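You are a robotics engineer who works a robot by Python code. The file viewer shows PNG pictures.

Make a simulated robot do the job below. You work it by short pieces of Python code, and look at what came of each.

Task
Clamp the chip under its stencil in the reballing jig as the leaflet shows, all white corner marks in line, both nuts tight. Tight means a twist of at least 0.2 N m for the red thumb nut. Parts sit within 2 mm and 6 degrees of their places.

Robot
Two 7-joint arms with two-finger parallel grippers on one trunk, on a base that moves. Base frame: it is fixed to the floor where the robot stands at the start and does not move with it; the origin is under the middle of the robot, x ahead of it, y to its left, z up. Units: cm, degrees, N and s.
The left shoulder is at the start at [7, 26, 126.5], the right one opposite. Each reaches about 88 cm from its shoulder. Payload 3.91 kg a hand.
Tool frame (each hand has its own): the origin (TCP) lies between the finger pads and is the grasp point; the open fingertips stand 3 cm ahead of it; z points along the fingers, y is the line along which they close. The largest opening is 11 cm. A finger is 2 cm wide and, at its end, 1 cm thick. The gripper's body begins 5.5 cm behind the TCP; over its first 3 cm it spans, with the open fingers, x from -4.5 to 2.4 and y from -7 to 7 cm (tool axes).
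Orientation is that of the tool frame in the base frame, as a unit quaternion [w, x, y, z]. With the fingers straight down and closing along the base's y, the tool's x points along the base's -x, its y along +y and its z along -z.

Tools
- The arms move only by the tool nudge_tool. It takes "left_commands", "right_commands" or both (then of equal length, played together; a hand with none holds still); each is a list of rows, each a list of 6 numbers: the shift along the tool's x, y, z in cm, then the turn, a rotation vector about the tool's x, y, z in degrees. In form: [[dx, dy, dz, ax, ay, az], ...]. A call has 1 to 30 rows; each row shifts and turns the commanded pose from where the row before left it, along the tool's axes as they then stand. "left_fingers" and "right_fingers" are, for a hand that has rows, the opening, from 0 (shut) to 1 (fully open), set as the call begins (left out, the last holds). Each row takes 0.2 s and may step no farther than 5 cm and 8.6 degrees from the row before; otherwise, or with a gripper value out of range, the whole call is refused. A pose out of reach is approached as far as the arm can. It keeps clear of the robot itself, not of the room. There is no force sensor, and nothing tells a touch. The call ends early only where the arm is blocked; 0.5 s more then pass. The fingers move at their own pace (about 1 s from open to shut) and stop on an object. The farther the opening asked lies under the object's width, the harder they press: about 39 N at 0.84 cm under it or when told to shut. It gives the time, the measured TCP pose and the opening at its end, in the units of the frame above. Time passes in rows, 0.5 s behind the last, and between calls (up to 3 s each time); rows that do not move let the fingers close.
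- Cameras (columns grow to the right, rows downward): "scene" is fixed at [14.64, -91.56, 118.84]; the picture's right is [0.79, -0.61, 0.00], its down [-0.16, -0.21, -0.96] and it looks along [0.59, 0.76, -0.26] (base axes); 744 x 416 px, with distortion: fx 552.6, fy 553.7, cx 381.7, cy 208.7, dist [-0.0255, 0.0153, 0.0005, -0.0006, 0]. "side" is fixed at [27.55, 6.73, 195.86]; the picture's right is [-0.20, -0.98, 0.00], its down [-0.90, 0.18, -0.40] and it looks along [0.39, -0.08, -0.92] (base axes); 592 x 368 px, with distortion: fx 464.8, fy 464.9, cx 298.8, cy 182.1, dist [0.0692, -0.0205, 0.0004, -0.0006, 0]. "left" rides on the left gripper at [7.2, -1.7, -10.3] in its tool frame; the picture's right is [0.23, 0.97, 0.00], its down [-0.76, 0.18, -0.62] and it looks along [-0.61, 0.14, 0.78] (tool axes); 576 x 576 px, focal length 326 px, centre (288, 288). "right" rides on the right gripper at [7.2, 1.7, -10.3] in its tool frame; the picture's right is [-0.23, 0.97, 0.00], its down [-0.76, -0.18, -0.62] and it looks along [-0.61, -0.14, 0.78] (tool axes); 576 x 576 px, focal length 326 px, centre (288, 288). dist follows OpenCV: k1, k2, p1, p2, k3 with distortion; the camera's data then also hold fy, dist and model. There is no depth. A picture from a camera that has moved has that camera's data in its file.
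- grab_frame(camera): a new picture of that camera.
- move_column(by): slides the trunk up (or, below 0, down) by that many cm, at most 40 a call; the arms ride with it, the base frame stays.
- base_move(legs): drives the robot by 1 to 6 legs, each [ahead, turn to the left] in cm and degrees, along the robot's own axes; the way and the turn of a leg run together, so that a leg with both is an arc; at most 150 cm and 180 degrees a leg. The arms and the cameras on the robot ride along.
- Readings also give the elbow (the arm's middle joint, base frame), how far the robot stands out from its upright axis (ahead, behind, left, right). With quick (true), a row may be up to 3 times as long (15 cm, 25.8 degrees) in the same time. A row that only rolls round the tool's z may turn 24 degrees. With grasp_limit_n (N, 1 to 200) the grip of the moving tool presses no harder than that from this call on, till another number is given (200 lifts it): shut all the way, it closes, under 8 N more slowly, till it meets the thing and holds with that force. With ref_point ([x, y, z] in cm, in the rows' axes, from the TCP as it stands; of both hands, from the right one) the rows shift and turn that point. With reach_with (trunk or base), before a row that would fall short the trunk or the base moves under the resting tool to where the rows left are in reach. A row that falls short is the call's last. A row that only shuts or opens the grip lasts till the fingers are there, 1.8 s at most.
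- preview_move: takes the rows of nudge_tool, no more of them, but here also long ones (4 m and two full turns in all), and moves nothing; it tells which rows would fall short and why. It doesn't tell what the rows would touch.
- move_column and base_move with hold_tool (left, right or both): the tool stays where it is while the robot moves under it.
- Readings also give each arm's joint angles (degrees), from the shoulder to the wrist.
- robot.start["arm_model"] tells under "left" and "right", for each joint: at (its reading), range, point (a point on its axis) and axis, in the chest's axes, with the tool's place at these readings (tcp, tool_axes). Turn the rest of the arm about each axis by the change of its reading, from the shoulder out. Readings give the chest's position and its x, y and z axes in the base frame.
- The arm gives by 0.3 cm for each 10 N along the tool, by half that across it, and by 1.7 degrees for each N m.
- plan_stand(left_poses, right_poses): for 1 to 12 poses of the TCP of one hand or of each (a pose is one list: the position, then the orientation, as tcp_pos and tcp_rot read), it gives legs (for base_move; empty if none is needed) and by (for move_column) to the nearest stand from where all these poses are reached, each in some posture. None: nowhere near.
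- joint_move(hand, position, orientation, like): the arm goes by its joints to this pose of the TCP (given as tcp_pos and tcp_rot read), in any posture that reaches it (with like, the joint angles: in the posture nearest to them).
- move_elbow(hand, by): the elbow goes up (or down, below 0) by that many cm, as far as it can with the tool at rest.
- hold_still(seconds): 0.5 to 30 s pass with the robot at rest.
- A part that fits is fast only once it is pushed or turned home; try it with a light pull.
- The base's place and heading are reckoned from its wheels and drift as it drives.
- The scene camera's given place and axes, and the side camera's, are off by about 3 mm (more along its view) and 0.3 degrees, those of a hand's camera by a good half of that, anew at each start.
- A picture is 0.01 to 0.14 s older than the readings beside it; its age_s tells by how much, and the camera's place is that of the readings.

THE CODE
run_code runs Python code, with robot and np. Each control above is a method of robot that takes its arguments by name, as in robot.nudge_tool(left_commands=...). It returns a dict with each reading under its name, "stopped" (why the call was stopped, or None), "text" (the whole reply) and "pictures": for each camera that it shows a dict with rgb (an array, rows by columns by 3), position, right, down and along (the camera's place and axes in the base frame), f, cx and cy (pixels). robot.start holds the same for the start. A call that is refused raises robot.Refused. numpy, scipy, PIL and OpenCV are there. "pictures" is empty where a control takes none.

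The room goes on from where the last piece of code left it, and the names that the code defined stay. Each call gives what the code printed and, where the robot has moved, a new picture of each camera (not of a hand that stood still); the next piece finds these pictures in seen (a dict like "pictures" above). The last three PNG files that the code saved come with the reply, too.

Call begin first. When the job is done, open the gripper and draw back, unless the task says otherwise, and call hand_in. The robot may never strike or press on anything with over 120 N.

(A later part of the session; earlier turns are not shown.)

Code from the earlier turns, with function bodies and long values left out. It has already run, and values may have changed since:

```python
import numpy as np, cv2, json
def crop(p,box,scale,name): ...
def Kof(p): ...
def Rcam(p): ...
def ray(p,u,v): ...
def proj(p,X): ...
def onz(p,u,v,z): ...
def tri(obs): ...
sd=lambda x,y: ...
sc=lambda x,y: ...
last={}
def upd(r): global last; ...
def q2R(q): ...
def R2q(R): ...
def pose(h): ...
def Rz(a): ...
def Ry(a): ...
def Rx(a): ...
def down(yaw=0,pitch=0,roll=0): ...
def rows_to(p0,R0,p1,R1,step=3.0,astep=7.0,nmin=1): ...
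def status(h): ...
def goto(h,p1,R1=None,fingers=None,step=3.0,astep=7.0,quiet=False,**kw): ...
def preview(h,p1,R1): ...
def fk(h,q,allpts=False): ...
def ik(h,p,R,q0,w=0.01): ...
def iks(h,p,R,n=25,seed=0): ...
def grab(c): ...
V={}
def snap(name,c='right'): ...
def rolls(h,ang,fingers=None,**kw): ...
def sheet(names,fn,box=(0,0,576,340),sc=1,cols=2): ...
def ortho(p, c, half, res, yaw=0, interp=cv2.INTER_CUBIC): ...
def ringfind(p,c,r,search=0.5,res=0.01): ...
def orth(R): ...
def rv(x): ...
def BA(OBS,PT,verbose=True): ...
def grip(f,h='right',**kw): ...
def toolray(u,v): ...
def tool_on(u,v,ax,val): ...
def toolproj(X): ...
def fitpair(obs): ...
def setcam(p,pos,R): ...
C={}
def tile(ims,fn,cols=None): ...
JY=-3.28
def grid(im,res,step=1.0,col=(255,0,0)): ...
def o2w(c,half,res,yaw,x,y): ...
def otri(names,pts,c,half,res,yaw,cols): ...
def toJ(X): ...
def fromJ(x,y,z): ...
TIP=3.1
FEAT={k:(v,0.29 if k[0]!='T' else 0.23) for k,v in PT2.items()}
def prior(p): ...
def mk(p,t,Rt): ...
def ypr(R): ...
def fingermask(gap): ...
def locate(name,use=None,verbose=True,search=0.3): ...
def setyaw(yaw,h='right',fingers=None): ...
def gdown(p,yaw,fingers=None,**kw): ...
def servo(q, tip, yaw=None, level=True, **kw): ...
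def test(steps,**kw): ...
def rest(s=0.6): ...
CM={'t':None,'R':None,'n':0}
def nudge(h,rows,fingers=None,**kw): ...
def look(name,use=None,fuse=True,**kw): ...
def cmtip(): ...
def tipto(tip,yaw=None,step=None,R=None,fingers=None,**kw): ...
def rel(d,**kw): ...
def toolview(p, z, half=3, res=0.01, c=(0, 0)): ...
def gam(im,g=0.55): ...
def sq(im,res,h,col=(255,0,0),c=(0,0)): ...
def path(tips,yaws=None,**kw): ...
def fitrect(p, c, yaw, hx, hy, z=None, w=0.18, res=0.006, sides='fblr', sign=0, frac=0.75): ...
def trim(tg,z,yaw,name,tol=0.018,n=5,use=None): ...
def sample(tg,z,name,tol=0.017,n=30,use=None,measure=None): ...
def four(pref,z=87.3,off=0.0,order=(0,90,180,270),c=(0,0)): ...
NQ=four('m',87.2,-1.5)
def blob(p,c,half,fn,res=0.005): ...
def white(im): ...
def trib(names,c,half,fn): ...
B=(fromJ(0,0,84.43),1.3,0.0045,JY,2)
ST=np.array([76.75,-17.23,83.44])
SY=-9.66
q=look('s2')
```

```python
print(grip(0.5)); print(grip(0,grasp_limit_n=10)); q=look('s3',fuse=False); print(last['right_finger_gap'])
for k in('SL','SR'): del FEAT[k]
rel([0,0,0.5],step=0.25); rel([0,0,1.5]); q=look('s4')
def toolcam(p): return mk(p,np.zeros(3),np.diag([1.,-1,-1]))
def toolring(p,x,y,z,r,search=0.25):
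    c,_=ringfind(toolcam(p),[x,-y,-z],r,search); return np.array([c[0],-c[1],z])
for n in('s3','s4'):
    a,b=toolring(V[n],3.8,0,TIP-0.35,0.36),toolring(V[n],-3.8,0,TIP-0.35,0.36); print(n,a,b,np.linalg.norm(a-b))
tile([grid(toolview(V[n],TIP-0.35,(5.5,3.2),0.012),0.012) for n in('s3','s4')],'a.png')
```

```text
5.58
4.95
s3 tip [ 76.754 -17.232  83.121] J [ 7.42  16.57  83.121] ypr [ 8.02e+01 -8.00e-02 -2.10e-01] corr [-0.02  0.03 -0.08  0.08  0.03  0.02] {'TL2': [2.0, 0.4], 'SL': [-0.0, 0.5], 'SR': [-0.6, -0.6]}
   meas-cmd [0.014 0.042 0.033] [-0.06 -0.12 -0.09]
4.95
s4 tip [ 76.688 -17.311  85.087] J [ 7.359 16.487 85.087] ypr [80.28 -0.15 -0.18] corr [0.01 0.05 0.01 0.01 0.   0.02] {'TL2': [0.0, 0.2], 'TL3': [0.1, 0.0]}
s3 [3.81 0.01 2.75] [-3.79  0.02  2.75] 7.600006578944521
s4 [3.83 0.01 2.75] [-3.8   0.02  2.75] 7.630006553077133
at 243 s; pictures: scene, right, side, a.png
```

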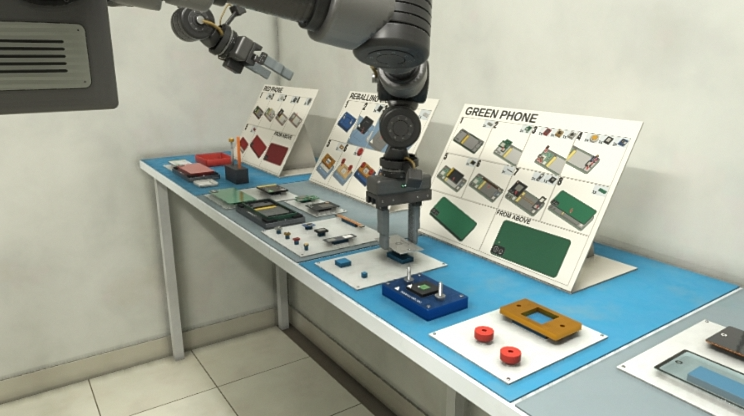

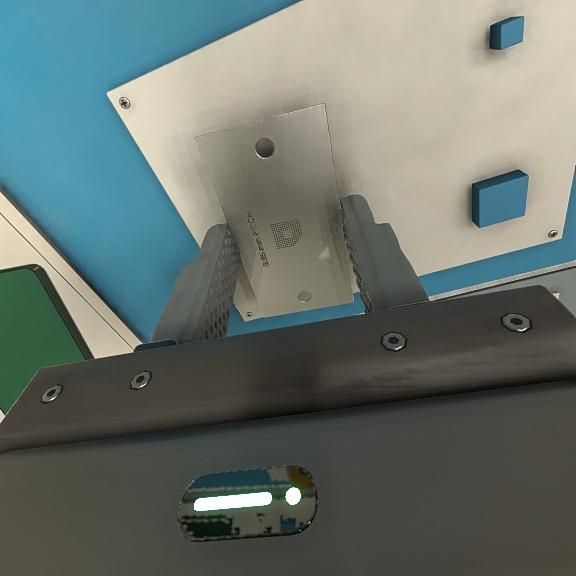

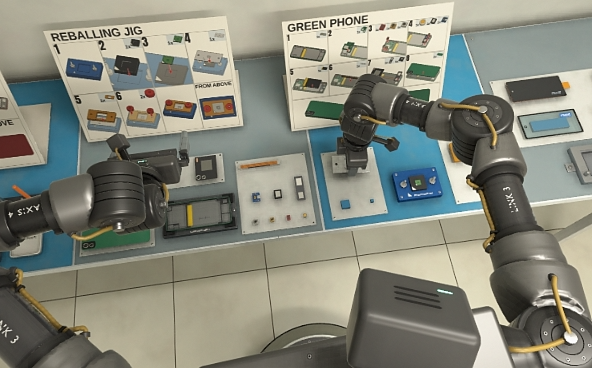

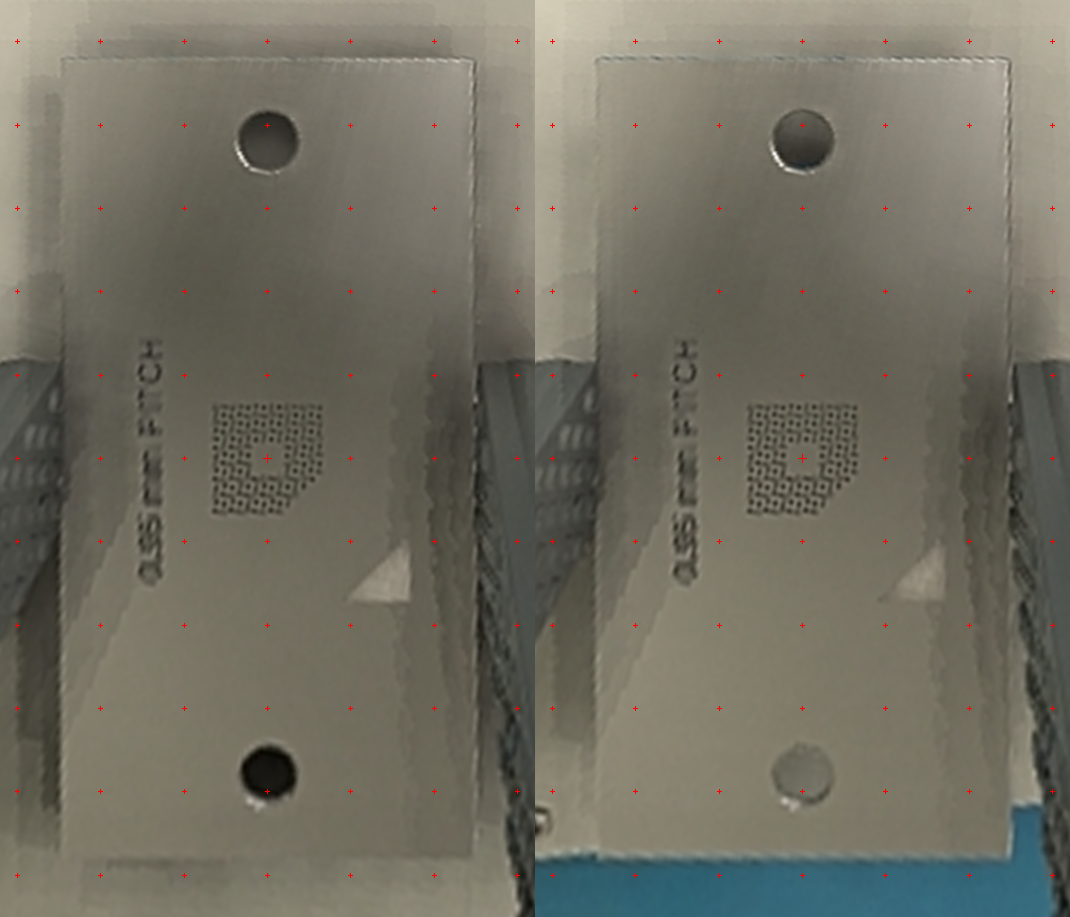

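```python
SCR=['FL','FR','BL','BR','TL1','TL2','TR1','TR2','TL3']
rel([0,0,2.6]); tipto(fromJ(0,0,87.7),90+JY); q=look('s5',SCR)
tipto(fromJ(0,0,86.65),90+JY); q=look('s6',SCR)
tile([grid(ortho(q,fromJ(0,0,86.6),(4,6),0.012,JY),0.012)],'a.png')
```

```text
s5 tip [ 68.287 -33.372  87.69 ] J [-1.100e-01 -2.800e-02  8.769e+01] ypr [ 8.679e+01 -5.000e-02  1.300e-01] corr [-0.09  0.07  0.02 -0.03  0.05  0.02] {'BL': [5.5, -0.4], 'BR': [-2.5, -1.2], 'FR': [0.5, 2.0]}
s6 tip [ 68.447 -33.331  86.842] J [4.8000e-02 2.3000e-02 8.6842e+01] ypr [86.78  0.11  0.16] corr [-0.08  0.01  0.11  0.09 -0.    0.08] {'BL': [3.2, 3.0], 'BR': [-0.0, -2.8], 'FR': [-1.0, 0.6]}
at 248 s; pictures: scene, right, side, a.png
```

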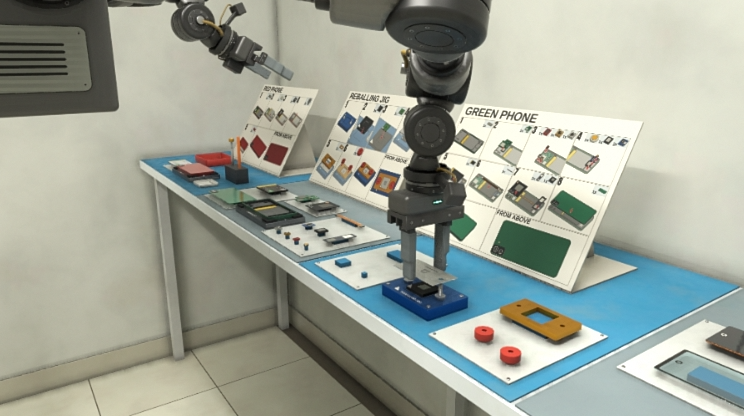

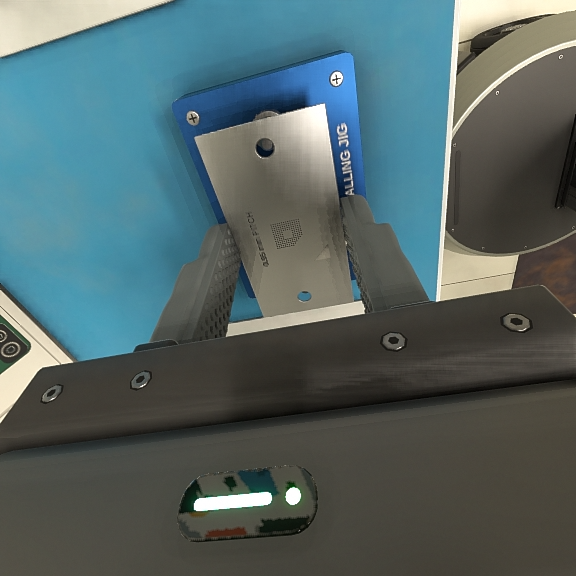

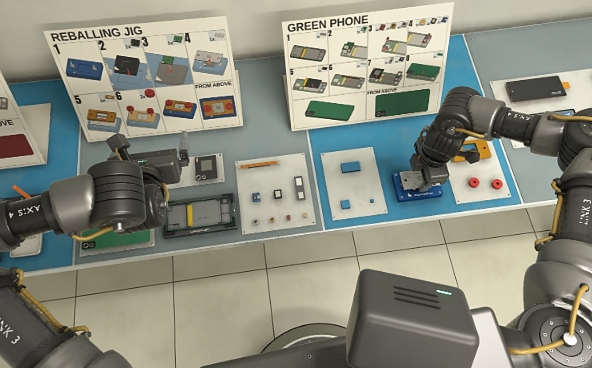

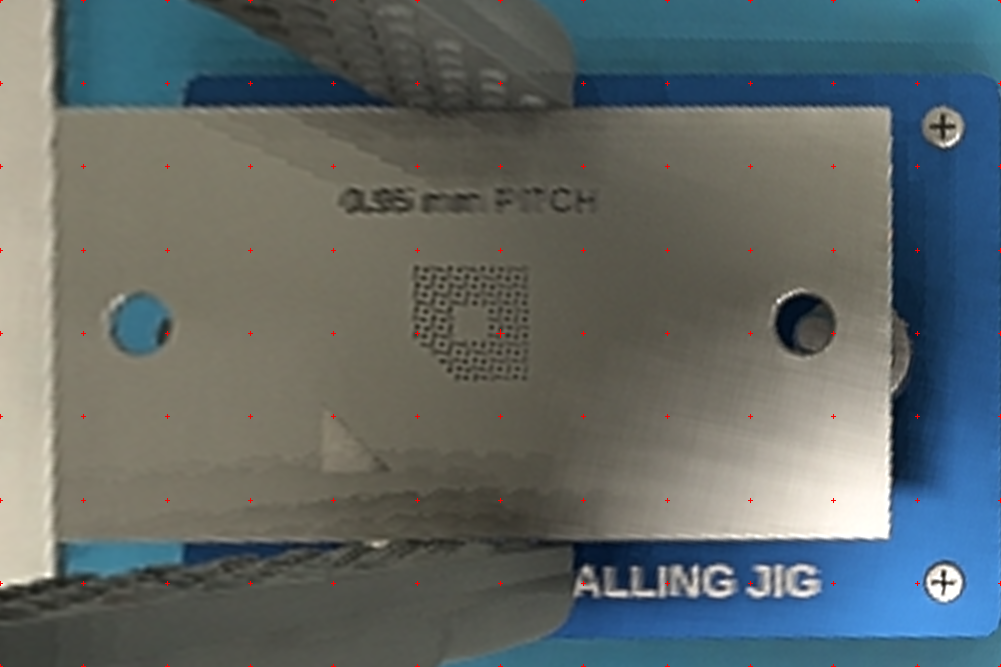

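```python
S2=['FR','BR']
CM['n']=0; q=look('s6',S2)
tipto(fromJ(0,0,86.45),90+JY); q=look('s7',S2)
tipto(fromJ(0,0,86.42),90+JY); q=look('s8',S2)
def holes(q,z,zz=None): return [sq(gam(ortho(q,fromJ(0,y,z),0.9,0.004,JY),0.8),0.004,0.3) for y in(3.8,-3.8)]
tile(holes(q,86.6),'a.png')
```

```text
s6 tip [ 68.472 -33.334  86.741] J [7.3000e-02 2.1000e-02 8.6741e+01] ypr [8.66e+01 2.00e-02 1.90e-01] corr [-0.05  0.01  0.    0.    0.03 -0.09] {'BR': [-0.1, -0.6], 'FR': [0.3, 0.6]}
s7 tip [ 68.346 -33.361  86.468] J [-5.1000e-02 -1.4000e-02  8.6468e+01] ypr [8.664e+01 1.000e-02 1.100e-01] corr [-0.06  0.03 -0.01  0.01  0.02 -0.01] {'BR': [0.2, -0.0], 'FR': [0.0, 0.0]}
s8 tip [ 68.366 -33.361  86.439] J [-3.1000e-02 -1.2000e-02  8.6439e+01] ypr [8.668e+01 1.000e-02 1.200e-01] corr [-0.05  0.03 -0.01  0.01  0.02 -0.05] {'BR': [0.1, -0.3], 'FR': [0.1, 0.3]}
at 251 s; pictures: scene, right, side, a.png
```

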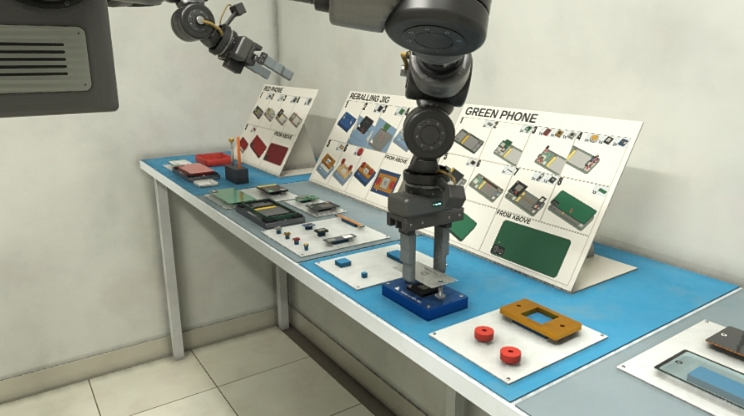

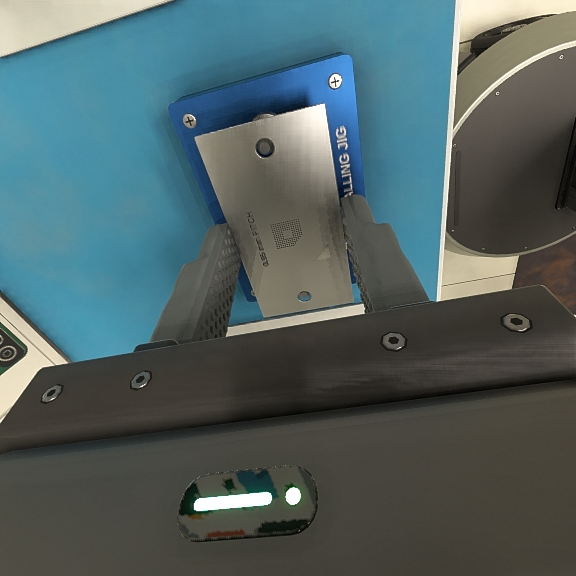

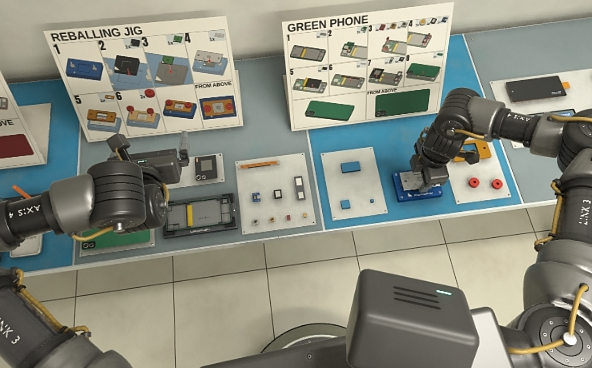

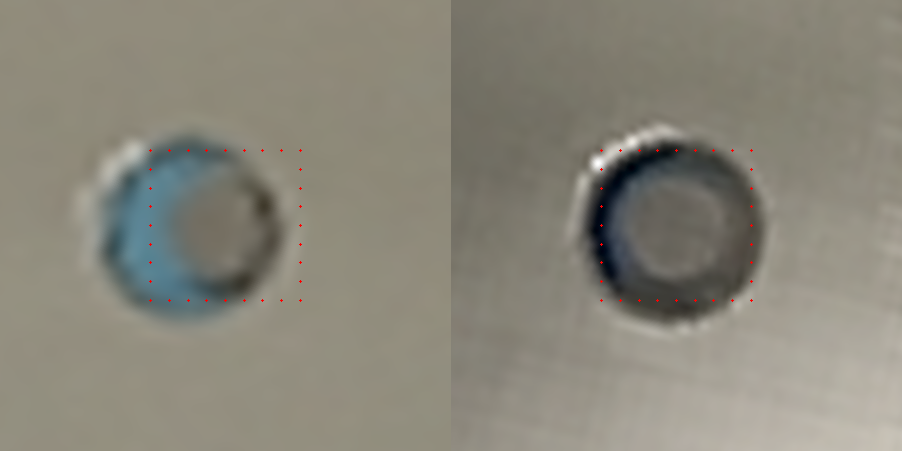

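```python
tipto(fromJ(0,0,86.0),90+JY,step=0.12); q=look('s9',S2,fuse=False)
ims=holes(q,q['tip'][2]+0.35)
if q['tip'][2]<86.12:
    tipto(fromJ(0,0,85.2),90+JY,step=0.2); q=look('s10',S2,fuse=False); ims+=holes(q,q['tip'][2]+0.35)
tile(ims,'a.png',2)
```

```text
s9 tip [ 68.405 -33.285  86.002] J [3.0000e-03 6.6000e-02 8.6002e+01] ypr [ 8.655e+01 -4.000e-02  1.800e-01] corr [ 0.    0.02  0.04 -0.    0.   -0.04] {'BR': [-0.3, -0.2], 'FR': [0.3, 0.3]}
   meas-cmd [0.007 0.065 0.002] [-0.03  0.18 -0.17]
s10 tip [ 68.441 -33.286  85.138] J [3.9000e-02 6.6000e-02 8.5138e+01] ypr [8.658e+01 4.000e-02 1.500e-01] corr [-0.1   0.05  0.07 -0.01  0.02 -0.09] {'BR': [-0.4, -0.3], 'FR': [0.6, 0.4]}
   meas-cmd [ 0.043  0.064 -0.062] [ 0.05  0.15 -0.14]
at 254 s; pictures: scene, right, side, a.png
```

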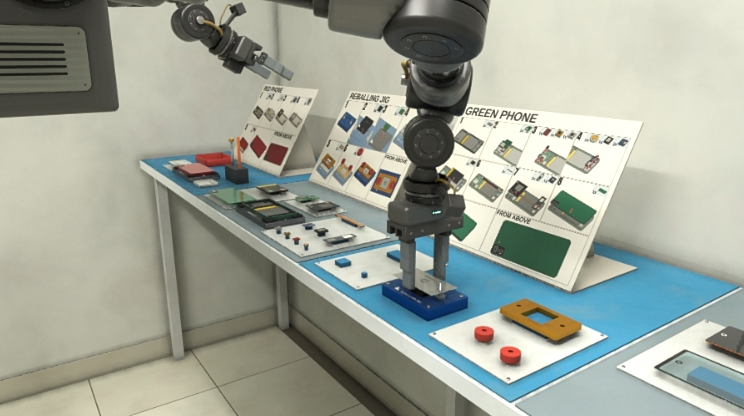

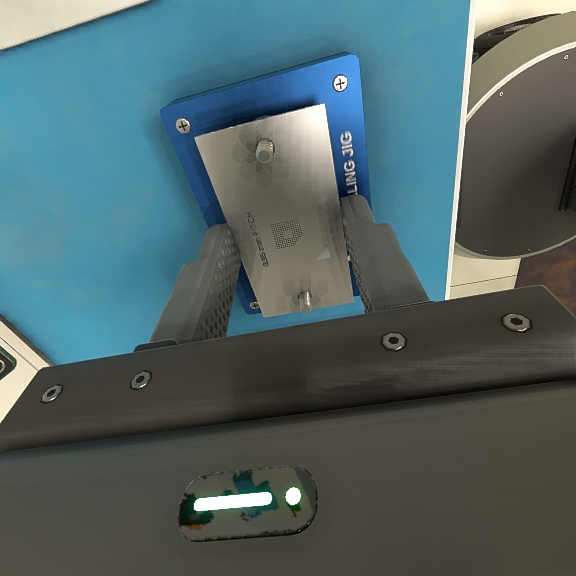

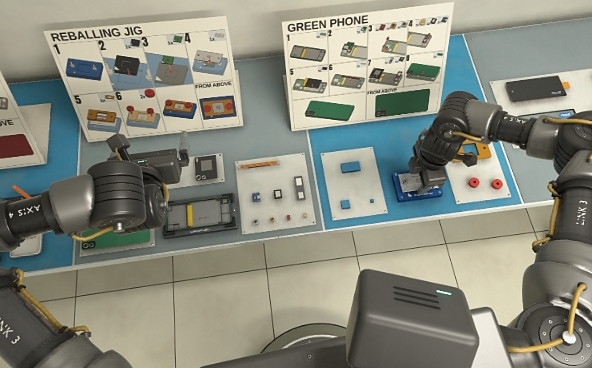

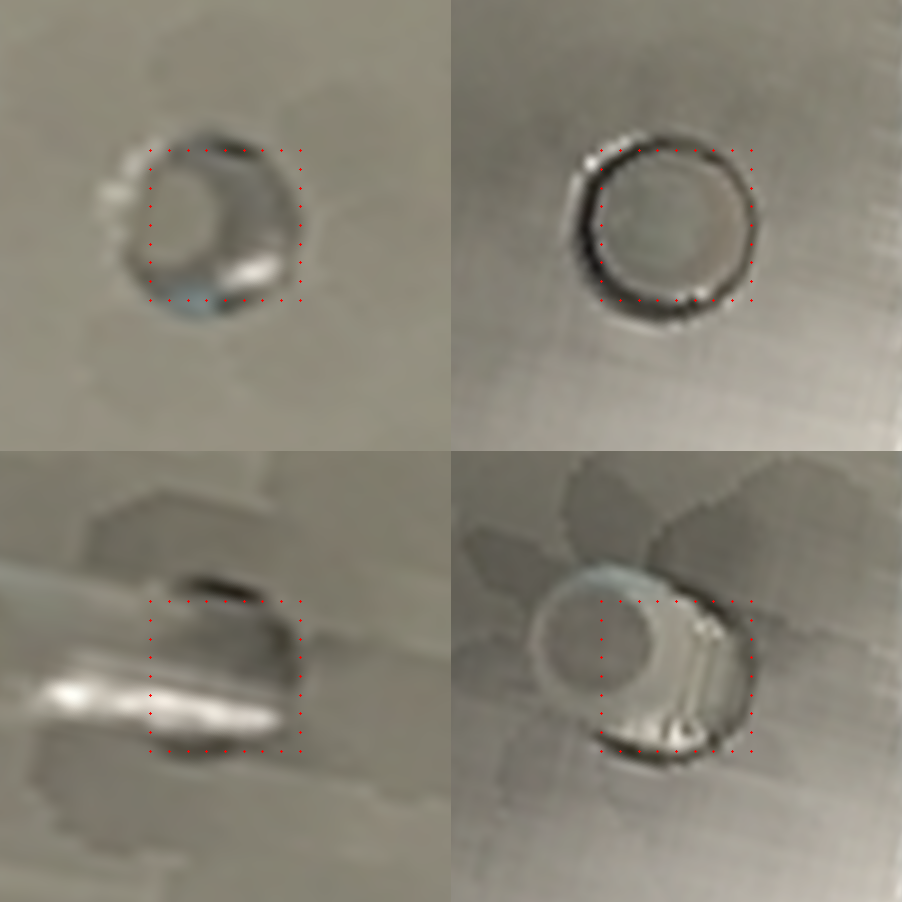

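```python
tipto(fromJ(-0.015,-0.045,84.5),90+JY,step=0.2); q=look('s11',S2,fuse=False)
tipto(fromJ(-0.015,-0.045,84.25),90+JY,step=0.1); q=look('s12',S2,fuse=False)
print(grip(0.56)); rel([0,0,3.3]); q=look('s13',['FL','FR','BL','BR'])
tile([grid(ortho(q,fromJ(0,0,84.6),(4,6),0.012,JY),0.012)],'a.png')
```

```text
s11 tip [ 68.455 -33.365  84.481] J [ 5.8000e-02 -1.1000e-02  8.4481e+01] ypr [ 8.657e+01 -1.000e-02  1.700e-01] corr [-0.01 -0.03  0.01 -0.01  0.02 -0.1 ] {'BR': [-0.3, -0.7], 'FR': [0.3, 0.6]}
   meas-cmd [ 0.074  0.029 -0.019] [ 0.    0.17 -0.15]
s12 tip [ 68.377 -33.349  84.292] J [-2.1000e-02 -0.0000e+00  8.4292e+01] ypr [86.62 -0.13  0.09] corr [-0.08 -0.02 -0.05  0.01  0.03 -0.08] {'BR': [0.2, -0.6], 'FR': [-0.0, 0.4]}
   meas-cmd [-0.004  0.045  0.042] [-0.13  0.1  -0.1 ]
6.15
s13 tip [ 68.431 -33.379  87.509] J [ 3.5000e-02 -2.6000e-02  8.7509e+01] ypr [ 8.661e+01 -1.100e-01  7.000e-02] corr [ 0.02  0.02  0.03 -0.02 -0.   -0.1 ] {'BL': [0.2, -0.1], 'BR': [-0.6, -0.4], 'FL': [-0.4, -0.0], 'FR': [0.7, 0.6]}
at 261 s; pictures: scene, right, side, a.png
```

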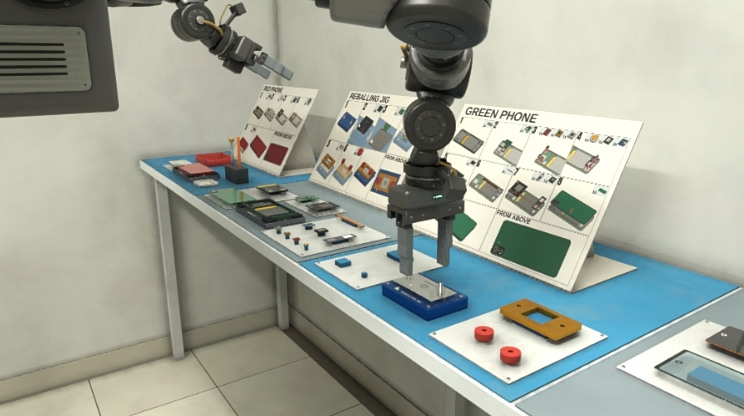

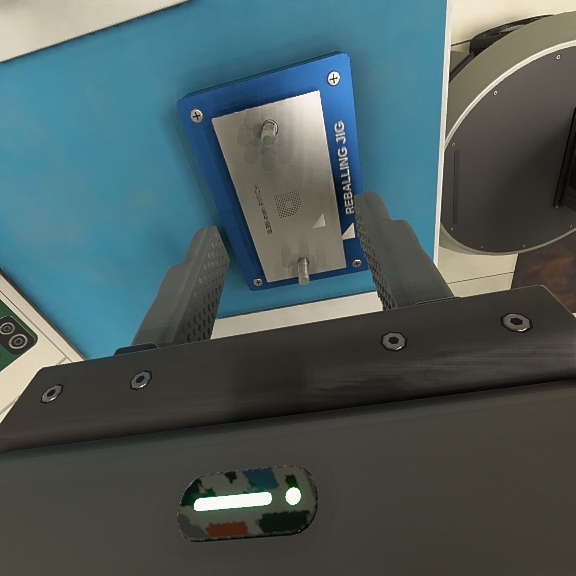

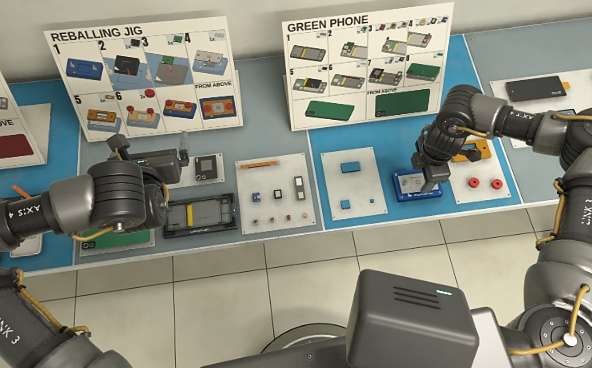

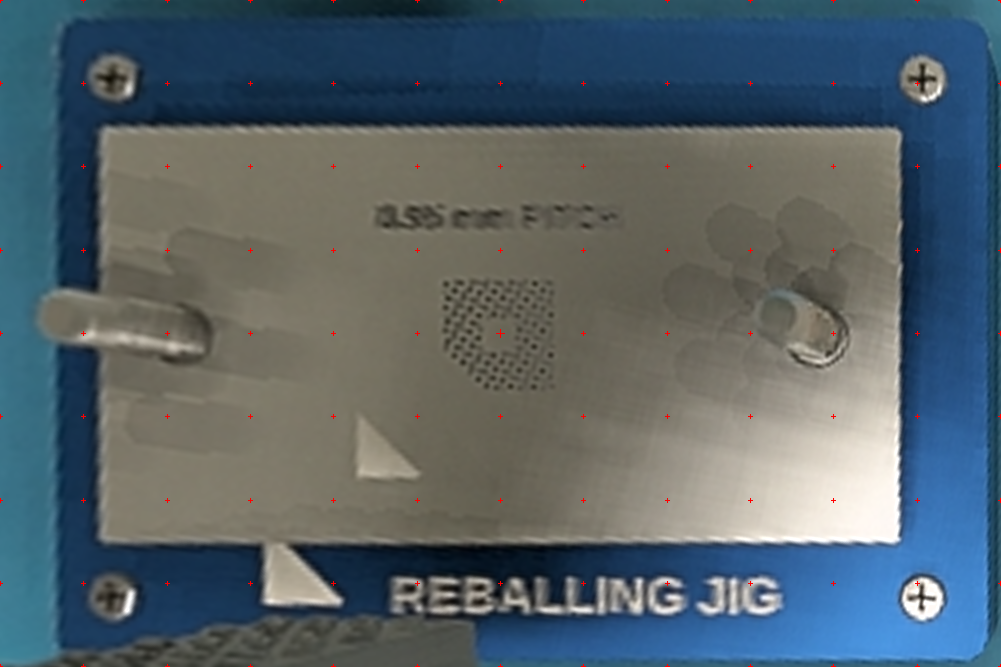

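```python
FR=np.array([74.955,-49.975,84.185]); FY=-3.24
for k in('CL','CR'): FEAT.pop(k,None)
FEAT['HL']=(np.array([75.17,-46.18,84.185]),0.35); FEAT['HR']=(np.array([74.74,-53.77,84.185]),0.35)
grip(0.64); tipto([FR[0],FR[1],87.6],90+FY); q=look('f0')
tipto([FR[0],FR[1],84.8],90+FY); q=look('f1')
tile([grid(ortho(q,FR,(4,6),0.012,FY),0.012)],'a.png')
```

```text
f0 tip [ 74.991 -50.06   87.578] J [  7.539 -16.305  87.578] ypr [86.75 -0.24 -0.25] corr [-0.1  -0.05  0.03 -0.06 -0.04  0.01] {'TR1': [-0.7, -0.1], 'TR2': [0.5, 0.4], 'TR3': [-2.0, -0.3], 'HL': [0.5, -0.1], 'HR': [0.6, -0.1]}
f1 tip [ 74.859 -49.865  84.855] J [  7.396 -16.118  84.855] ypr [86.76 -0.25 -0.28] corr [-0.06 -0.   -0.   -0.07 -0.08 -0.02] {'TR1': [-1.3, -0.0], 'TR2': [0.8, -0.1], 'TR3': [-1.9, -0.1], 'HL': [0.5, 0.1], 'HR': [0.7, -0.0]}
at 266 s; pictures: scene, right, side, a.png
```

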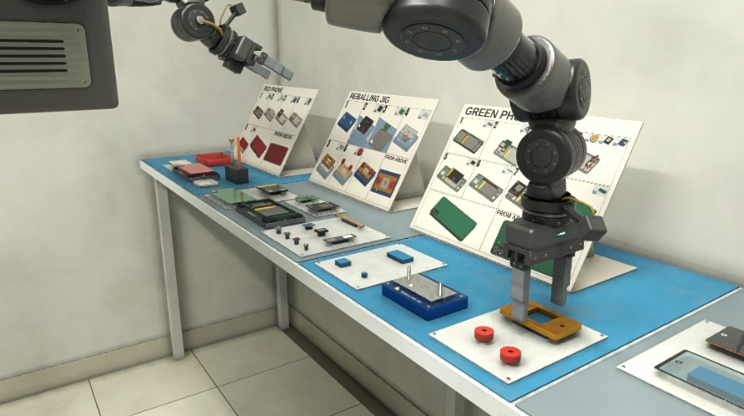

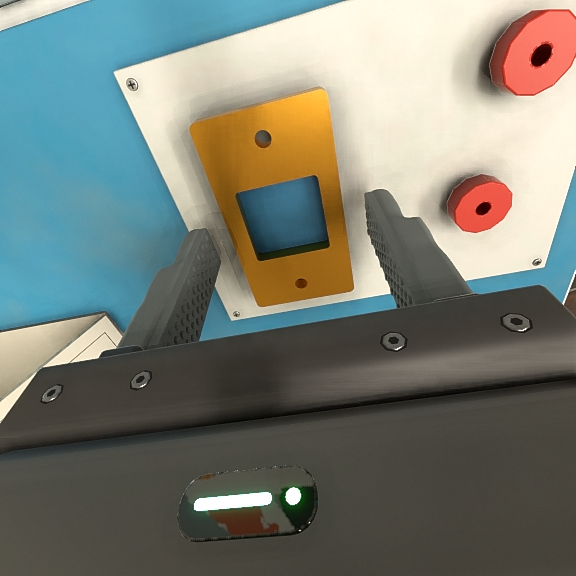

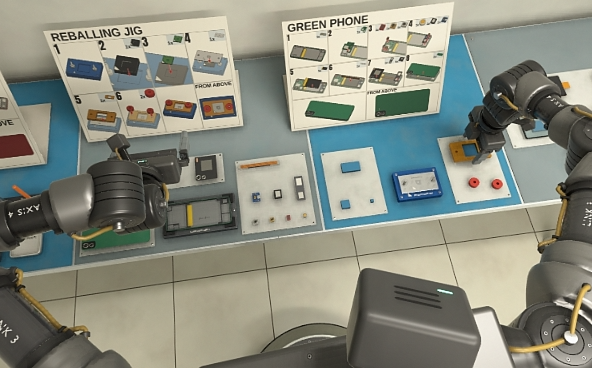

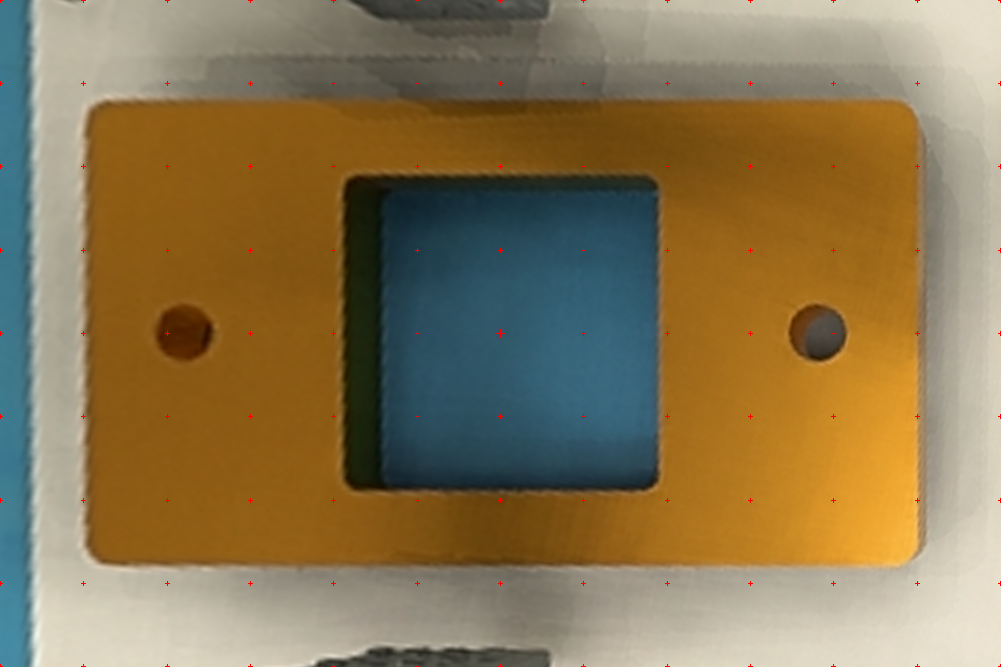

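```python
tipto([FR[0],FR[1],83.9],90+FY); q=look('f2')
tipto([FR[0],FR[1],83.6],90+FY); q=look('f3')
a=ringfind(q,FEAT['HL'][0],0.35,0.6)[0]; b=ringfind(q,FEAT['HR'][0],0.35,0.6)[0]; print(a,b)
assert np.linalg.norm((a+b)/2-FR)<0.15 and np.abs(q['tip']-[FR[0],FR[1],83.6]).max()<0.2
print(grip(0.56)); print(grip(0,grasp_limit_n=15)); q=look('f4',fuse=False); print(last['right_finger_gap'])
dzF=FR[2]-q['tip'][2]; print('top above tip',dzF)
for k in('HL','HR'): del FEAT[k]
rel([0,0,0.5],step=0.25); rel([0,0,1.5]); q=look('f5')
for n in('f4','f5'):
    a,b=toolring(V[n],3.8,0,TIP-dzF,0.35),toolring(V[n],-3.8,0,TIP-dzF,0.35); print(n,a,b,np.linalg.norm(a-b))
tile([grid(toolview(V[n],TIP-dzF,(5.5,3.2),0.012),0.012) for n in('f4','f5')],'a.png')
```

```text
f2 tip [ 75.028 -49.969  83.904] J [  7.57  -16.212  83.904] ypr [8.671e+01 1.000e-02 9.000e-02] corr [-0.06 -0.01 -0.04 -0.1  -0.12 -0.03] {'TR1': [-1.2, -0.3], 'TR3': [-1.7, -0.1], 'HL': [0.6, -0.2], 'HR': [0.8, 0.2]}
f3 tip [ 74.967 -50.082  83.617] J [  7.515 -16.329  83.617] ypr [8.67e+01 2.00e-02 1.00e-01] corr [-0.07  0.01  0.07 -0.07 -0.09  0.01] {'TR1': [-0.7, -0.2], 'TR3': [-2.2, 0.1], 'HL': [0.7, 0.1], 'HR': [0.7, 0.0]}
[ 75.18  -46.18   84.185] [ 74.74  -53.77   84.185]
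6.11
5.54
f4 tip [ 74.961 -50.032  83.535] J [  7.507 -16.279  83.535] ypr [86.8   0.14  0.22] corr [-0.03  0.01 -0.07 -0.03 -0.08 -0.03] {'TR1': [-1.1, 0.6], 'TR3': [-1.0, 1.1], 'HL': [0.5, -0.3], 'HR': [0.5, -0.6]}
   meas-cmd [ 0.001 -0.014 -0.072] [0.14 0.17 0.06]
5.54
top above tip 0.6504734284375786
f5 tip [ 74.983 -50.061  85.601] J [  7.53  -16.307  85.601] ypr [86.83  0.18  0.29] corr [ 0.02  0.02  0.02 -0.02 -0.01  0.05] {'TR1': [-0.2, 0.2], 'TR2': [1.4, -0.1], 'TR3': [-0.7, 0.1]}
f4 [3.73       0.01       2.44952657] [-3.86       -0.          2.44952657] 7.590006587612424
f5 [3.73       0.01       2.44952657] [-3.86       -0.          2.44952657] 7.590006587612424
at 273 s; pictures: scene, right, side, a.png
```

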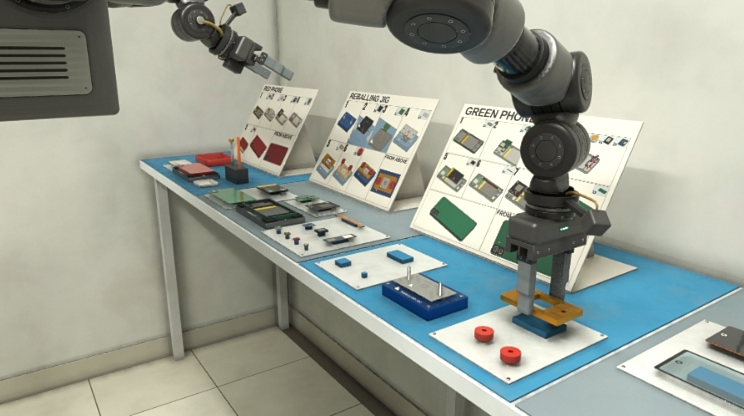

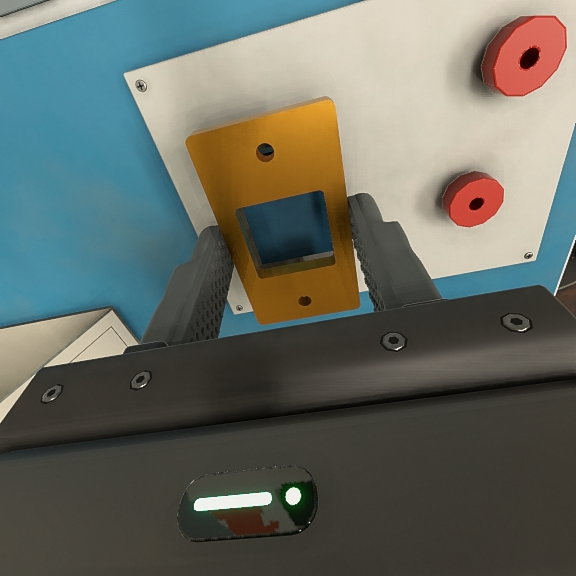

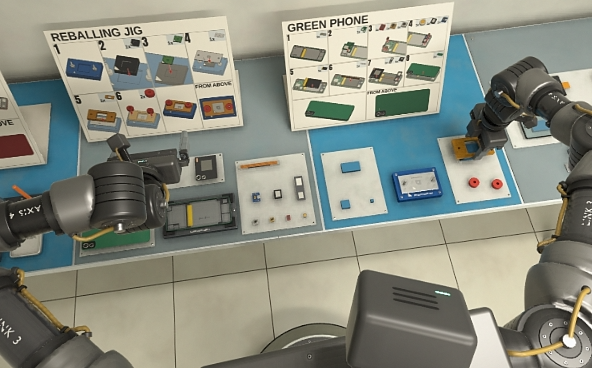

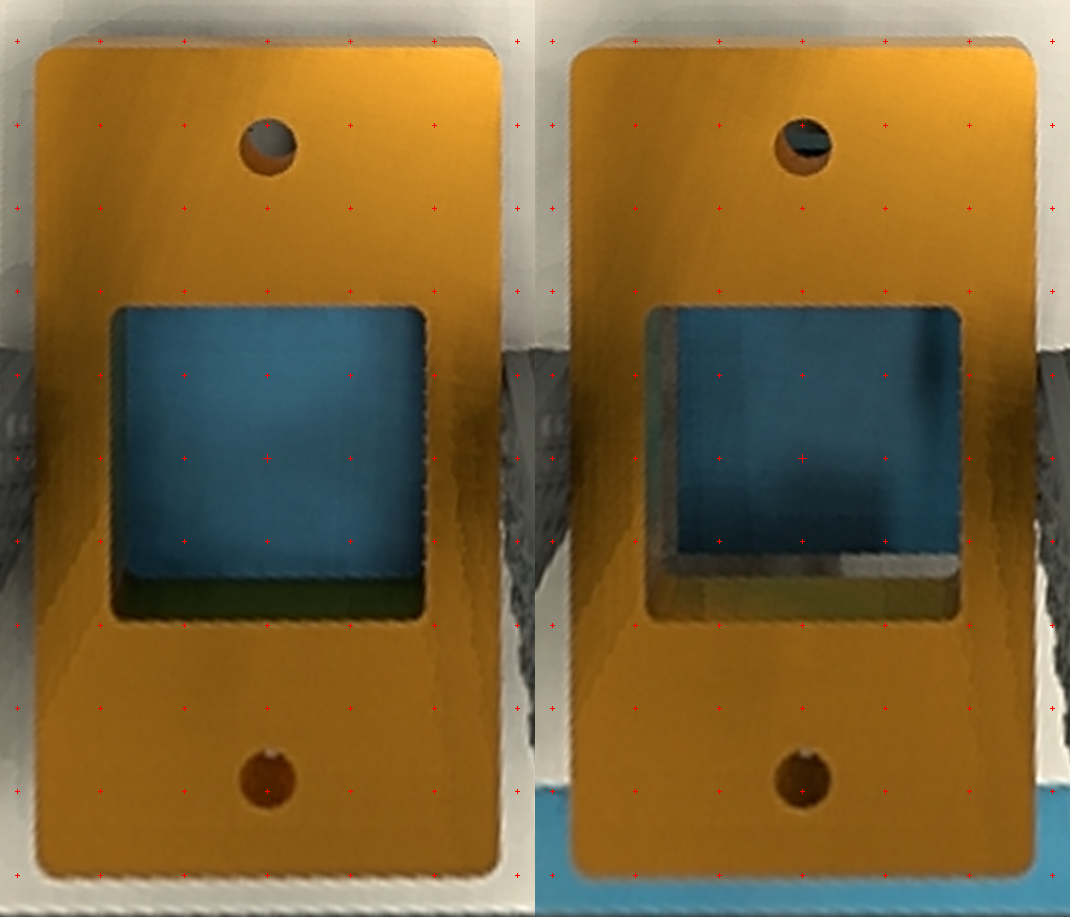

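```python
FG=np.array([0.005,-0.065])
rel([0,0,2.5]); tipto(fromJ(*FG,88.1),90+JY); q=look('f6',S2)
tipto(fromJ(*FG,87.1),90+JY); q=look('f7',S2)
q=trim(FG,86.9,90+JY,'f8',tol=0.035,n=4,use=S2)
tile(holes(q,q['tip'][2]+dzF)+holes(q,86.6),'a.png',2)
```

```text
f6 tip [ 68.39  -33.378  88.237] J [-6.0000e-03 -2.8000e-02  8.8237e+01] ypr [ 8.674e+01  5.100e-01 -6.000e-02] corr [-0.06  0.06  0.02  0.02  0.02 -0.01] {'BR': [-0.0, 0.1], 'FR': [0.2, 0.0]}
f7 tip [ 68.297 -33.421  87.007] J [-9.7000e-02 -7.6000e-02  8.7007e+01] ypr [86.83 -0.29 -0.23] corr [-0.07 -0.01 -0.01  0.    0.02  0.03] {'BR': [0.2, 0.3], 'FR': [-0.0, -0.4]}
f8 tip [ 68.343 -33.432  86.857] J [-5.0000e-02 -8.4000e-02  8.6857e+01] ypr [86.73  0.16  0.23] corr [-0.11 -0.01 -0.04  0.01  0.03 -0.01] {'BR': [0.4, -0.1], 'FR': [-0.1, -0.1]}
f8 tip [ 68.368 -33.424  86.891] J [-2.6000e-02 -7.5000e-02  8.6891e+01] ypr [86.69  0.1   0.26] corr [-0.08 -0.01 -0.   -0.    0.03 -0.05] {'BR': [-0.0, -0.3], 'FR': [0.2, 0.2]}
at 281 s; pictures: scene, right, side, a.png
```

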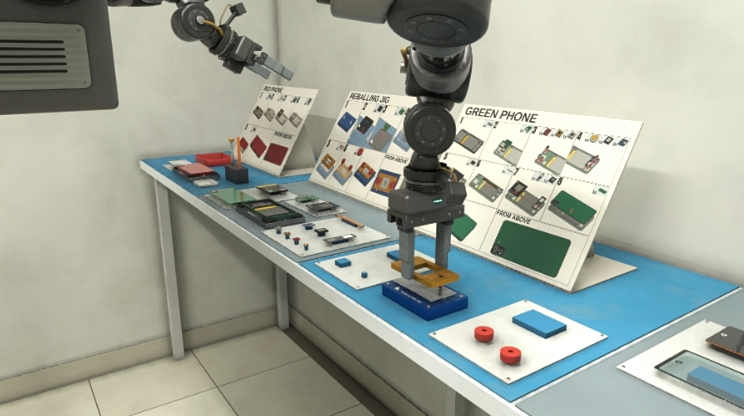

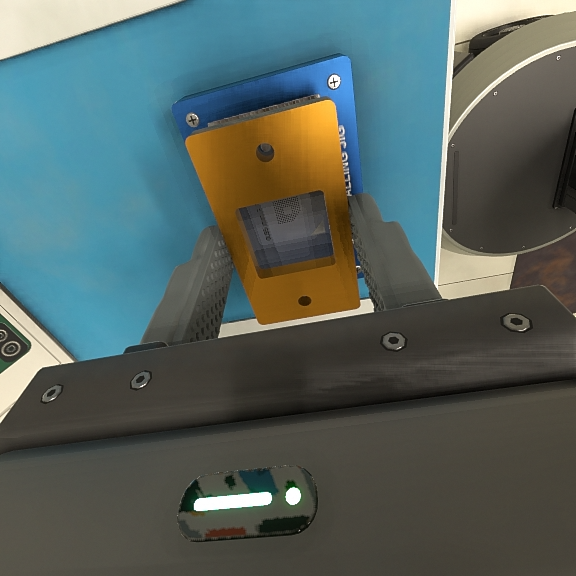

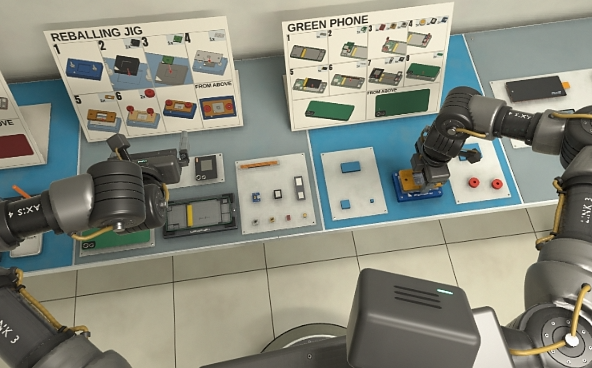

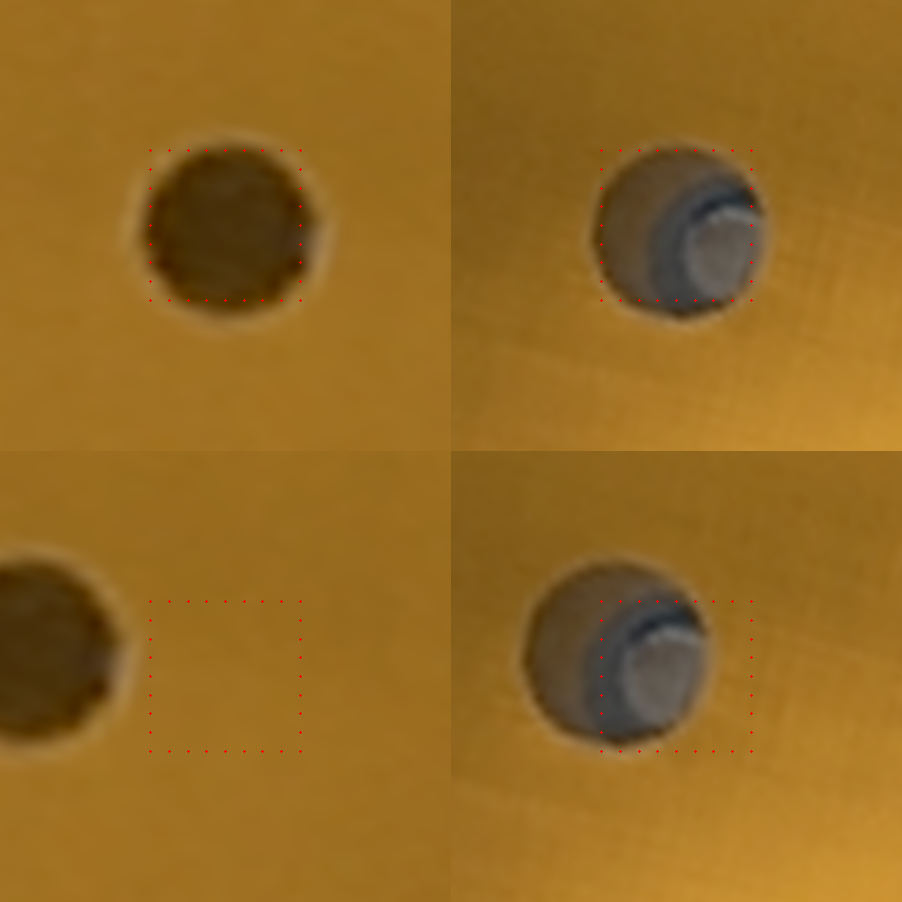

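```python
for z in (86.5,86.1,85.4):
    tipto(fromJ(*FG,z),step=0.15); q=look('f9',S2,fuse=False)
    if q['tip'][2]>z+0.12: print('blocked'); break
a,b=toolring(V['f9'],3.75,0,TIP-dzF,0.35),toolring(V['f9'],-3.85,0,TIP-dzF,0.35); print(a,b)
tile([grid(toolview(V[n],TIP-dzF,(5.5,3.2),0.012),0.012) for n in('f8','f9')],'a.png')
```

```text
f9 tip [ 68.439 -33.445  86.523] J [ 4.6000e-02 -9.2000e-02  8.6523e+01] ypr [86.71  0.18  0.27] corr [-0.04  0.06  0.04  0.01  0.02 -0.06] {'BR': [-0.3, -0.2], 'FR': [0.4, 0.4]}
   meas-cmd [ 0.04  -0.029  0.023] [0.15 0.16 0.  ]
f9 tip [ 68.464 -33.441  86.131] J [ 7.1000e-02 -8.7000e-02  8.6131e+01] ypr [86.66  0.14  0.25] corr [-0.06 -0.    0.02 -0.01  0.02 -0.08] {'BR': [-0.2, -0.4], 'FR': [0.4, 0.4]}
   meas-cmd [ 0.064 -0.026  0.031] [ 0.11  0.14 -0.05]
f9 tip [ 68.454 -33.417  85.426] J [ 6.0000e-02 -6.4000e-02  8.5426e+01] ypr [86.72  0.13  0.29] corr [-0.08  0.05 -0.02  0.02  0.02 -0.05] {'BR': [0.2, -0.3], 'FR': [0.0, 0.3]}
   meas-cmd [ 0.055 -0.002  0.026] [0.1  0.18 0.01]
[3.66       0.06       2.44952657] [-3.86        0.01        2.44952657]
at 286 s; pictures: scene, right, side, a.png
```

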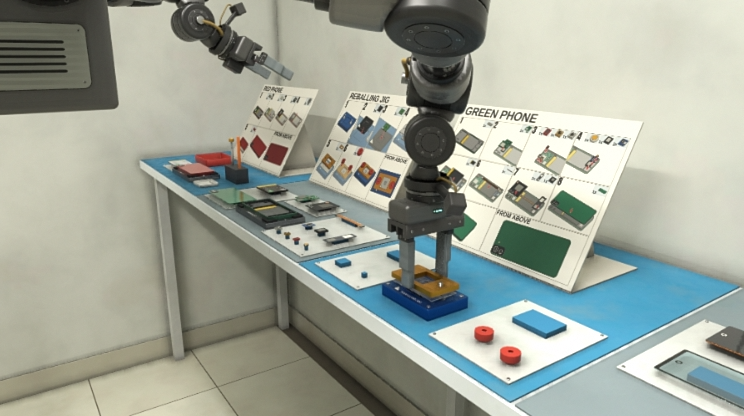

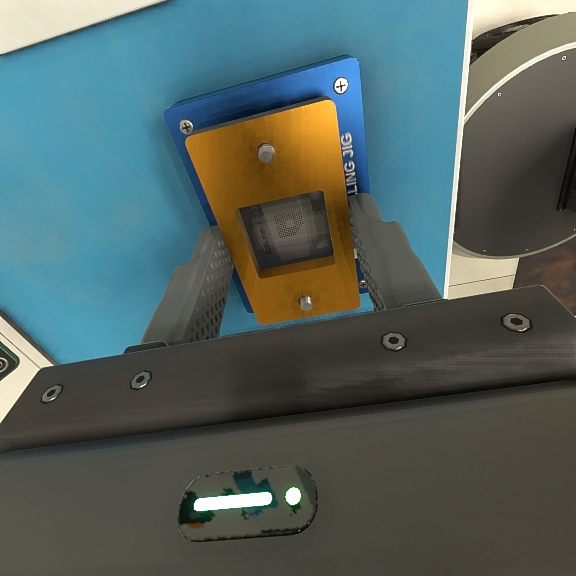

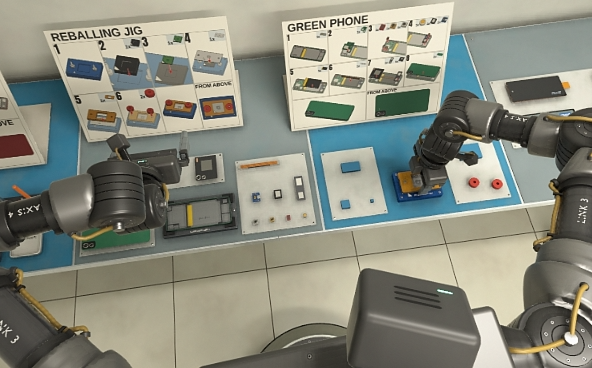

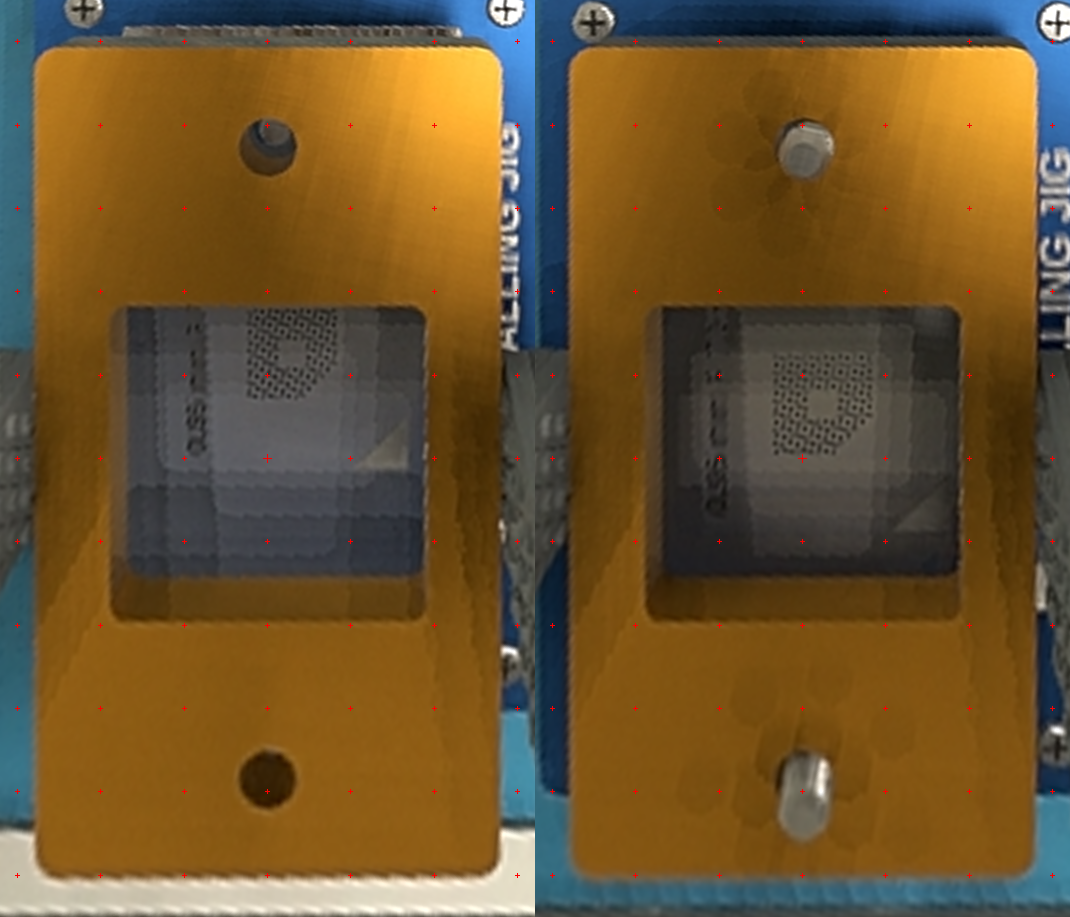

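```python
tipto(fromJ(FG[0]-0.05,FG[1],84.9),step=0.15); q=look('f10',S2,fuse=False)
tipto(fromJ(FG[0]-0.05,FG[1],84.7),step=0.1); q=look('f11',S2,fuse=False)
print(grip(0.62)); rel([0,0,3.0]); J4=['FL','FR','BL','BR']; q=look('f12',S2)
print(fitrect(q,fromJ(0,0,85.4),JY,2.8,5.0))
tile([grid(ortho(q,fromJ(0,0,85.4),(4,6),0.012,JY),0.012)],'a.png')
```

```text
f10 tip [ 68.464 -33.417  84.942] J [ 7.0000e-02 -6.2000e-02  8.4942e+01] ypr [8.665e+01 7.000e-02 2.600e-01] corr [-0.01  0.02 -0.02  0.01  0.02 -0.11] {'BR': [-0.1, -0.8], 'FR': [0.1, 0.8]}
   meas-cmd [ 0.115 -0.004  0.042] [ 0.04  0.16 -0.06]
f11 tip [ 68.419 -33.354  84.81 ] J [ 2.200e-02 -3.000e-03  8.481e+01] ypr [86.67  0.26  0.19] corr [-0.04 -0.02 -0.   -0.    0.02 -0.09] {'BR': [-0.2, -0.6], 'FR': [0.2, 0.5]}
   meas-cmd [0.07  0.058 0.11 ] [ 0.22  0.08 -0.04]
6.87
f12 tip [ 68.466 -33.38   87.602] J [ 7.0000e-02 -2.5000e-02  8.7602e+01] ypr [86.7 -0.1 -0.2] corr [-0.05 -0.03 -0.01 -0.01  0.02 -0.02] {'BR': [0.1, -0.1], 'FR': [0.0, 0.0]}
(array([ 68.41917985, -33.27182184,  85.4       ]), np.float64(-3.4397867210628545), array([2.83 , 5.008]), 0.005)
at 291 s; pictures: scene, right, side, a.png
```

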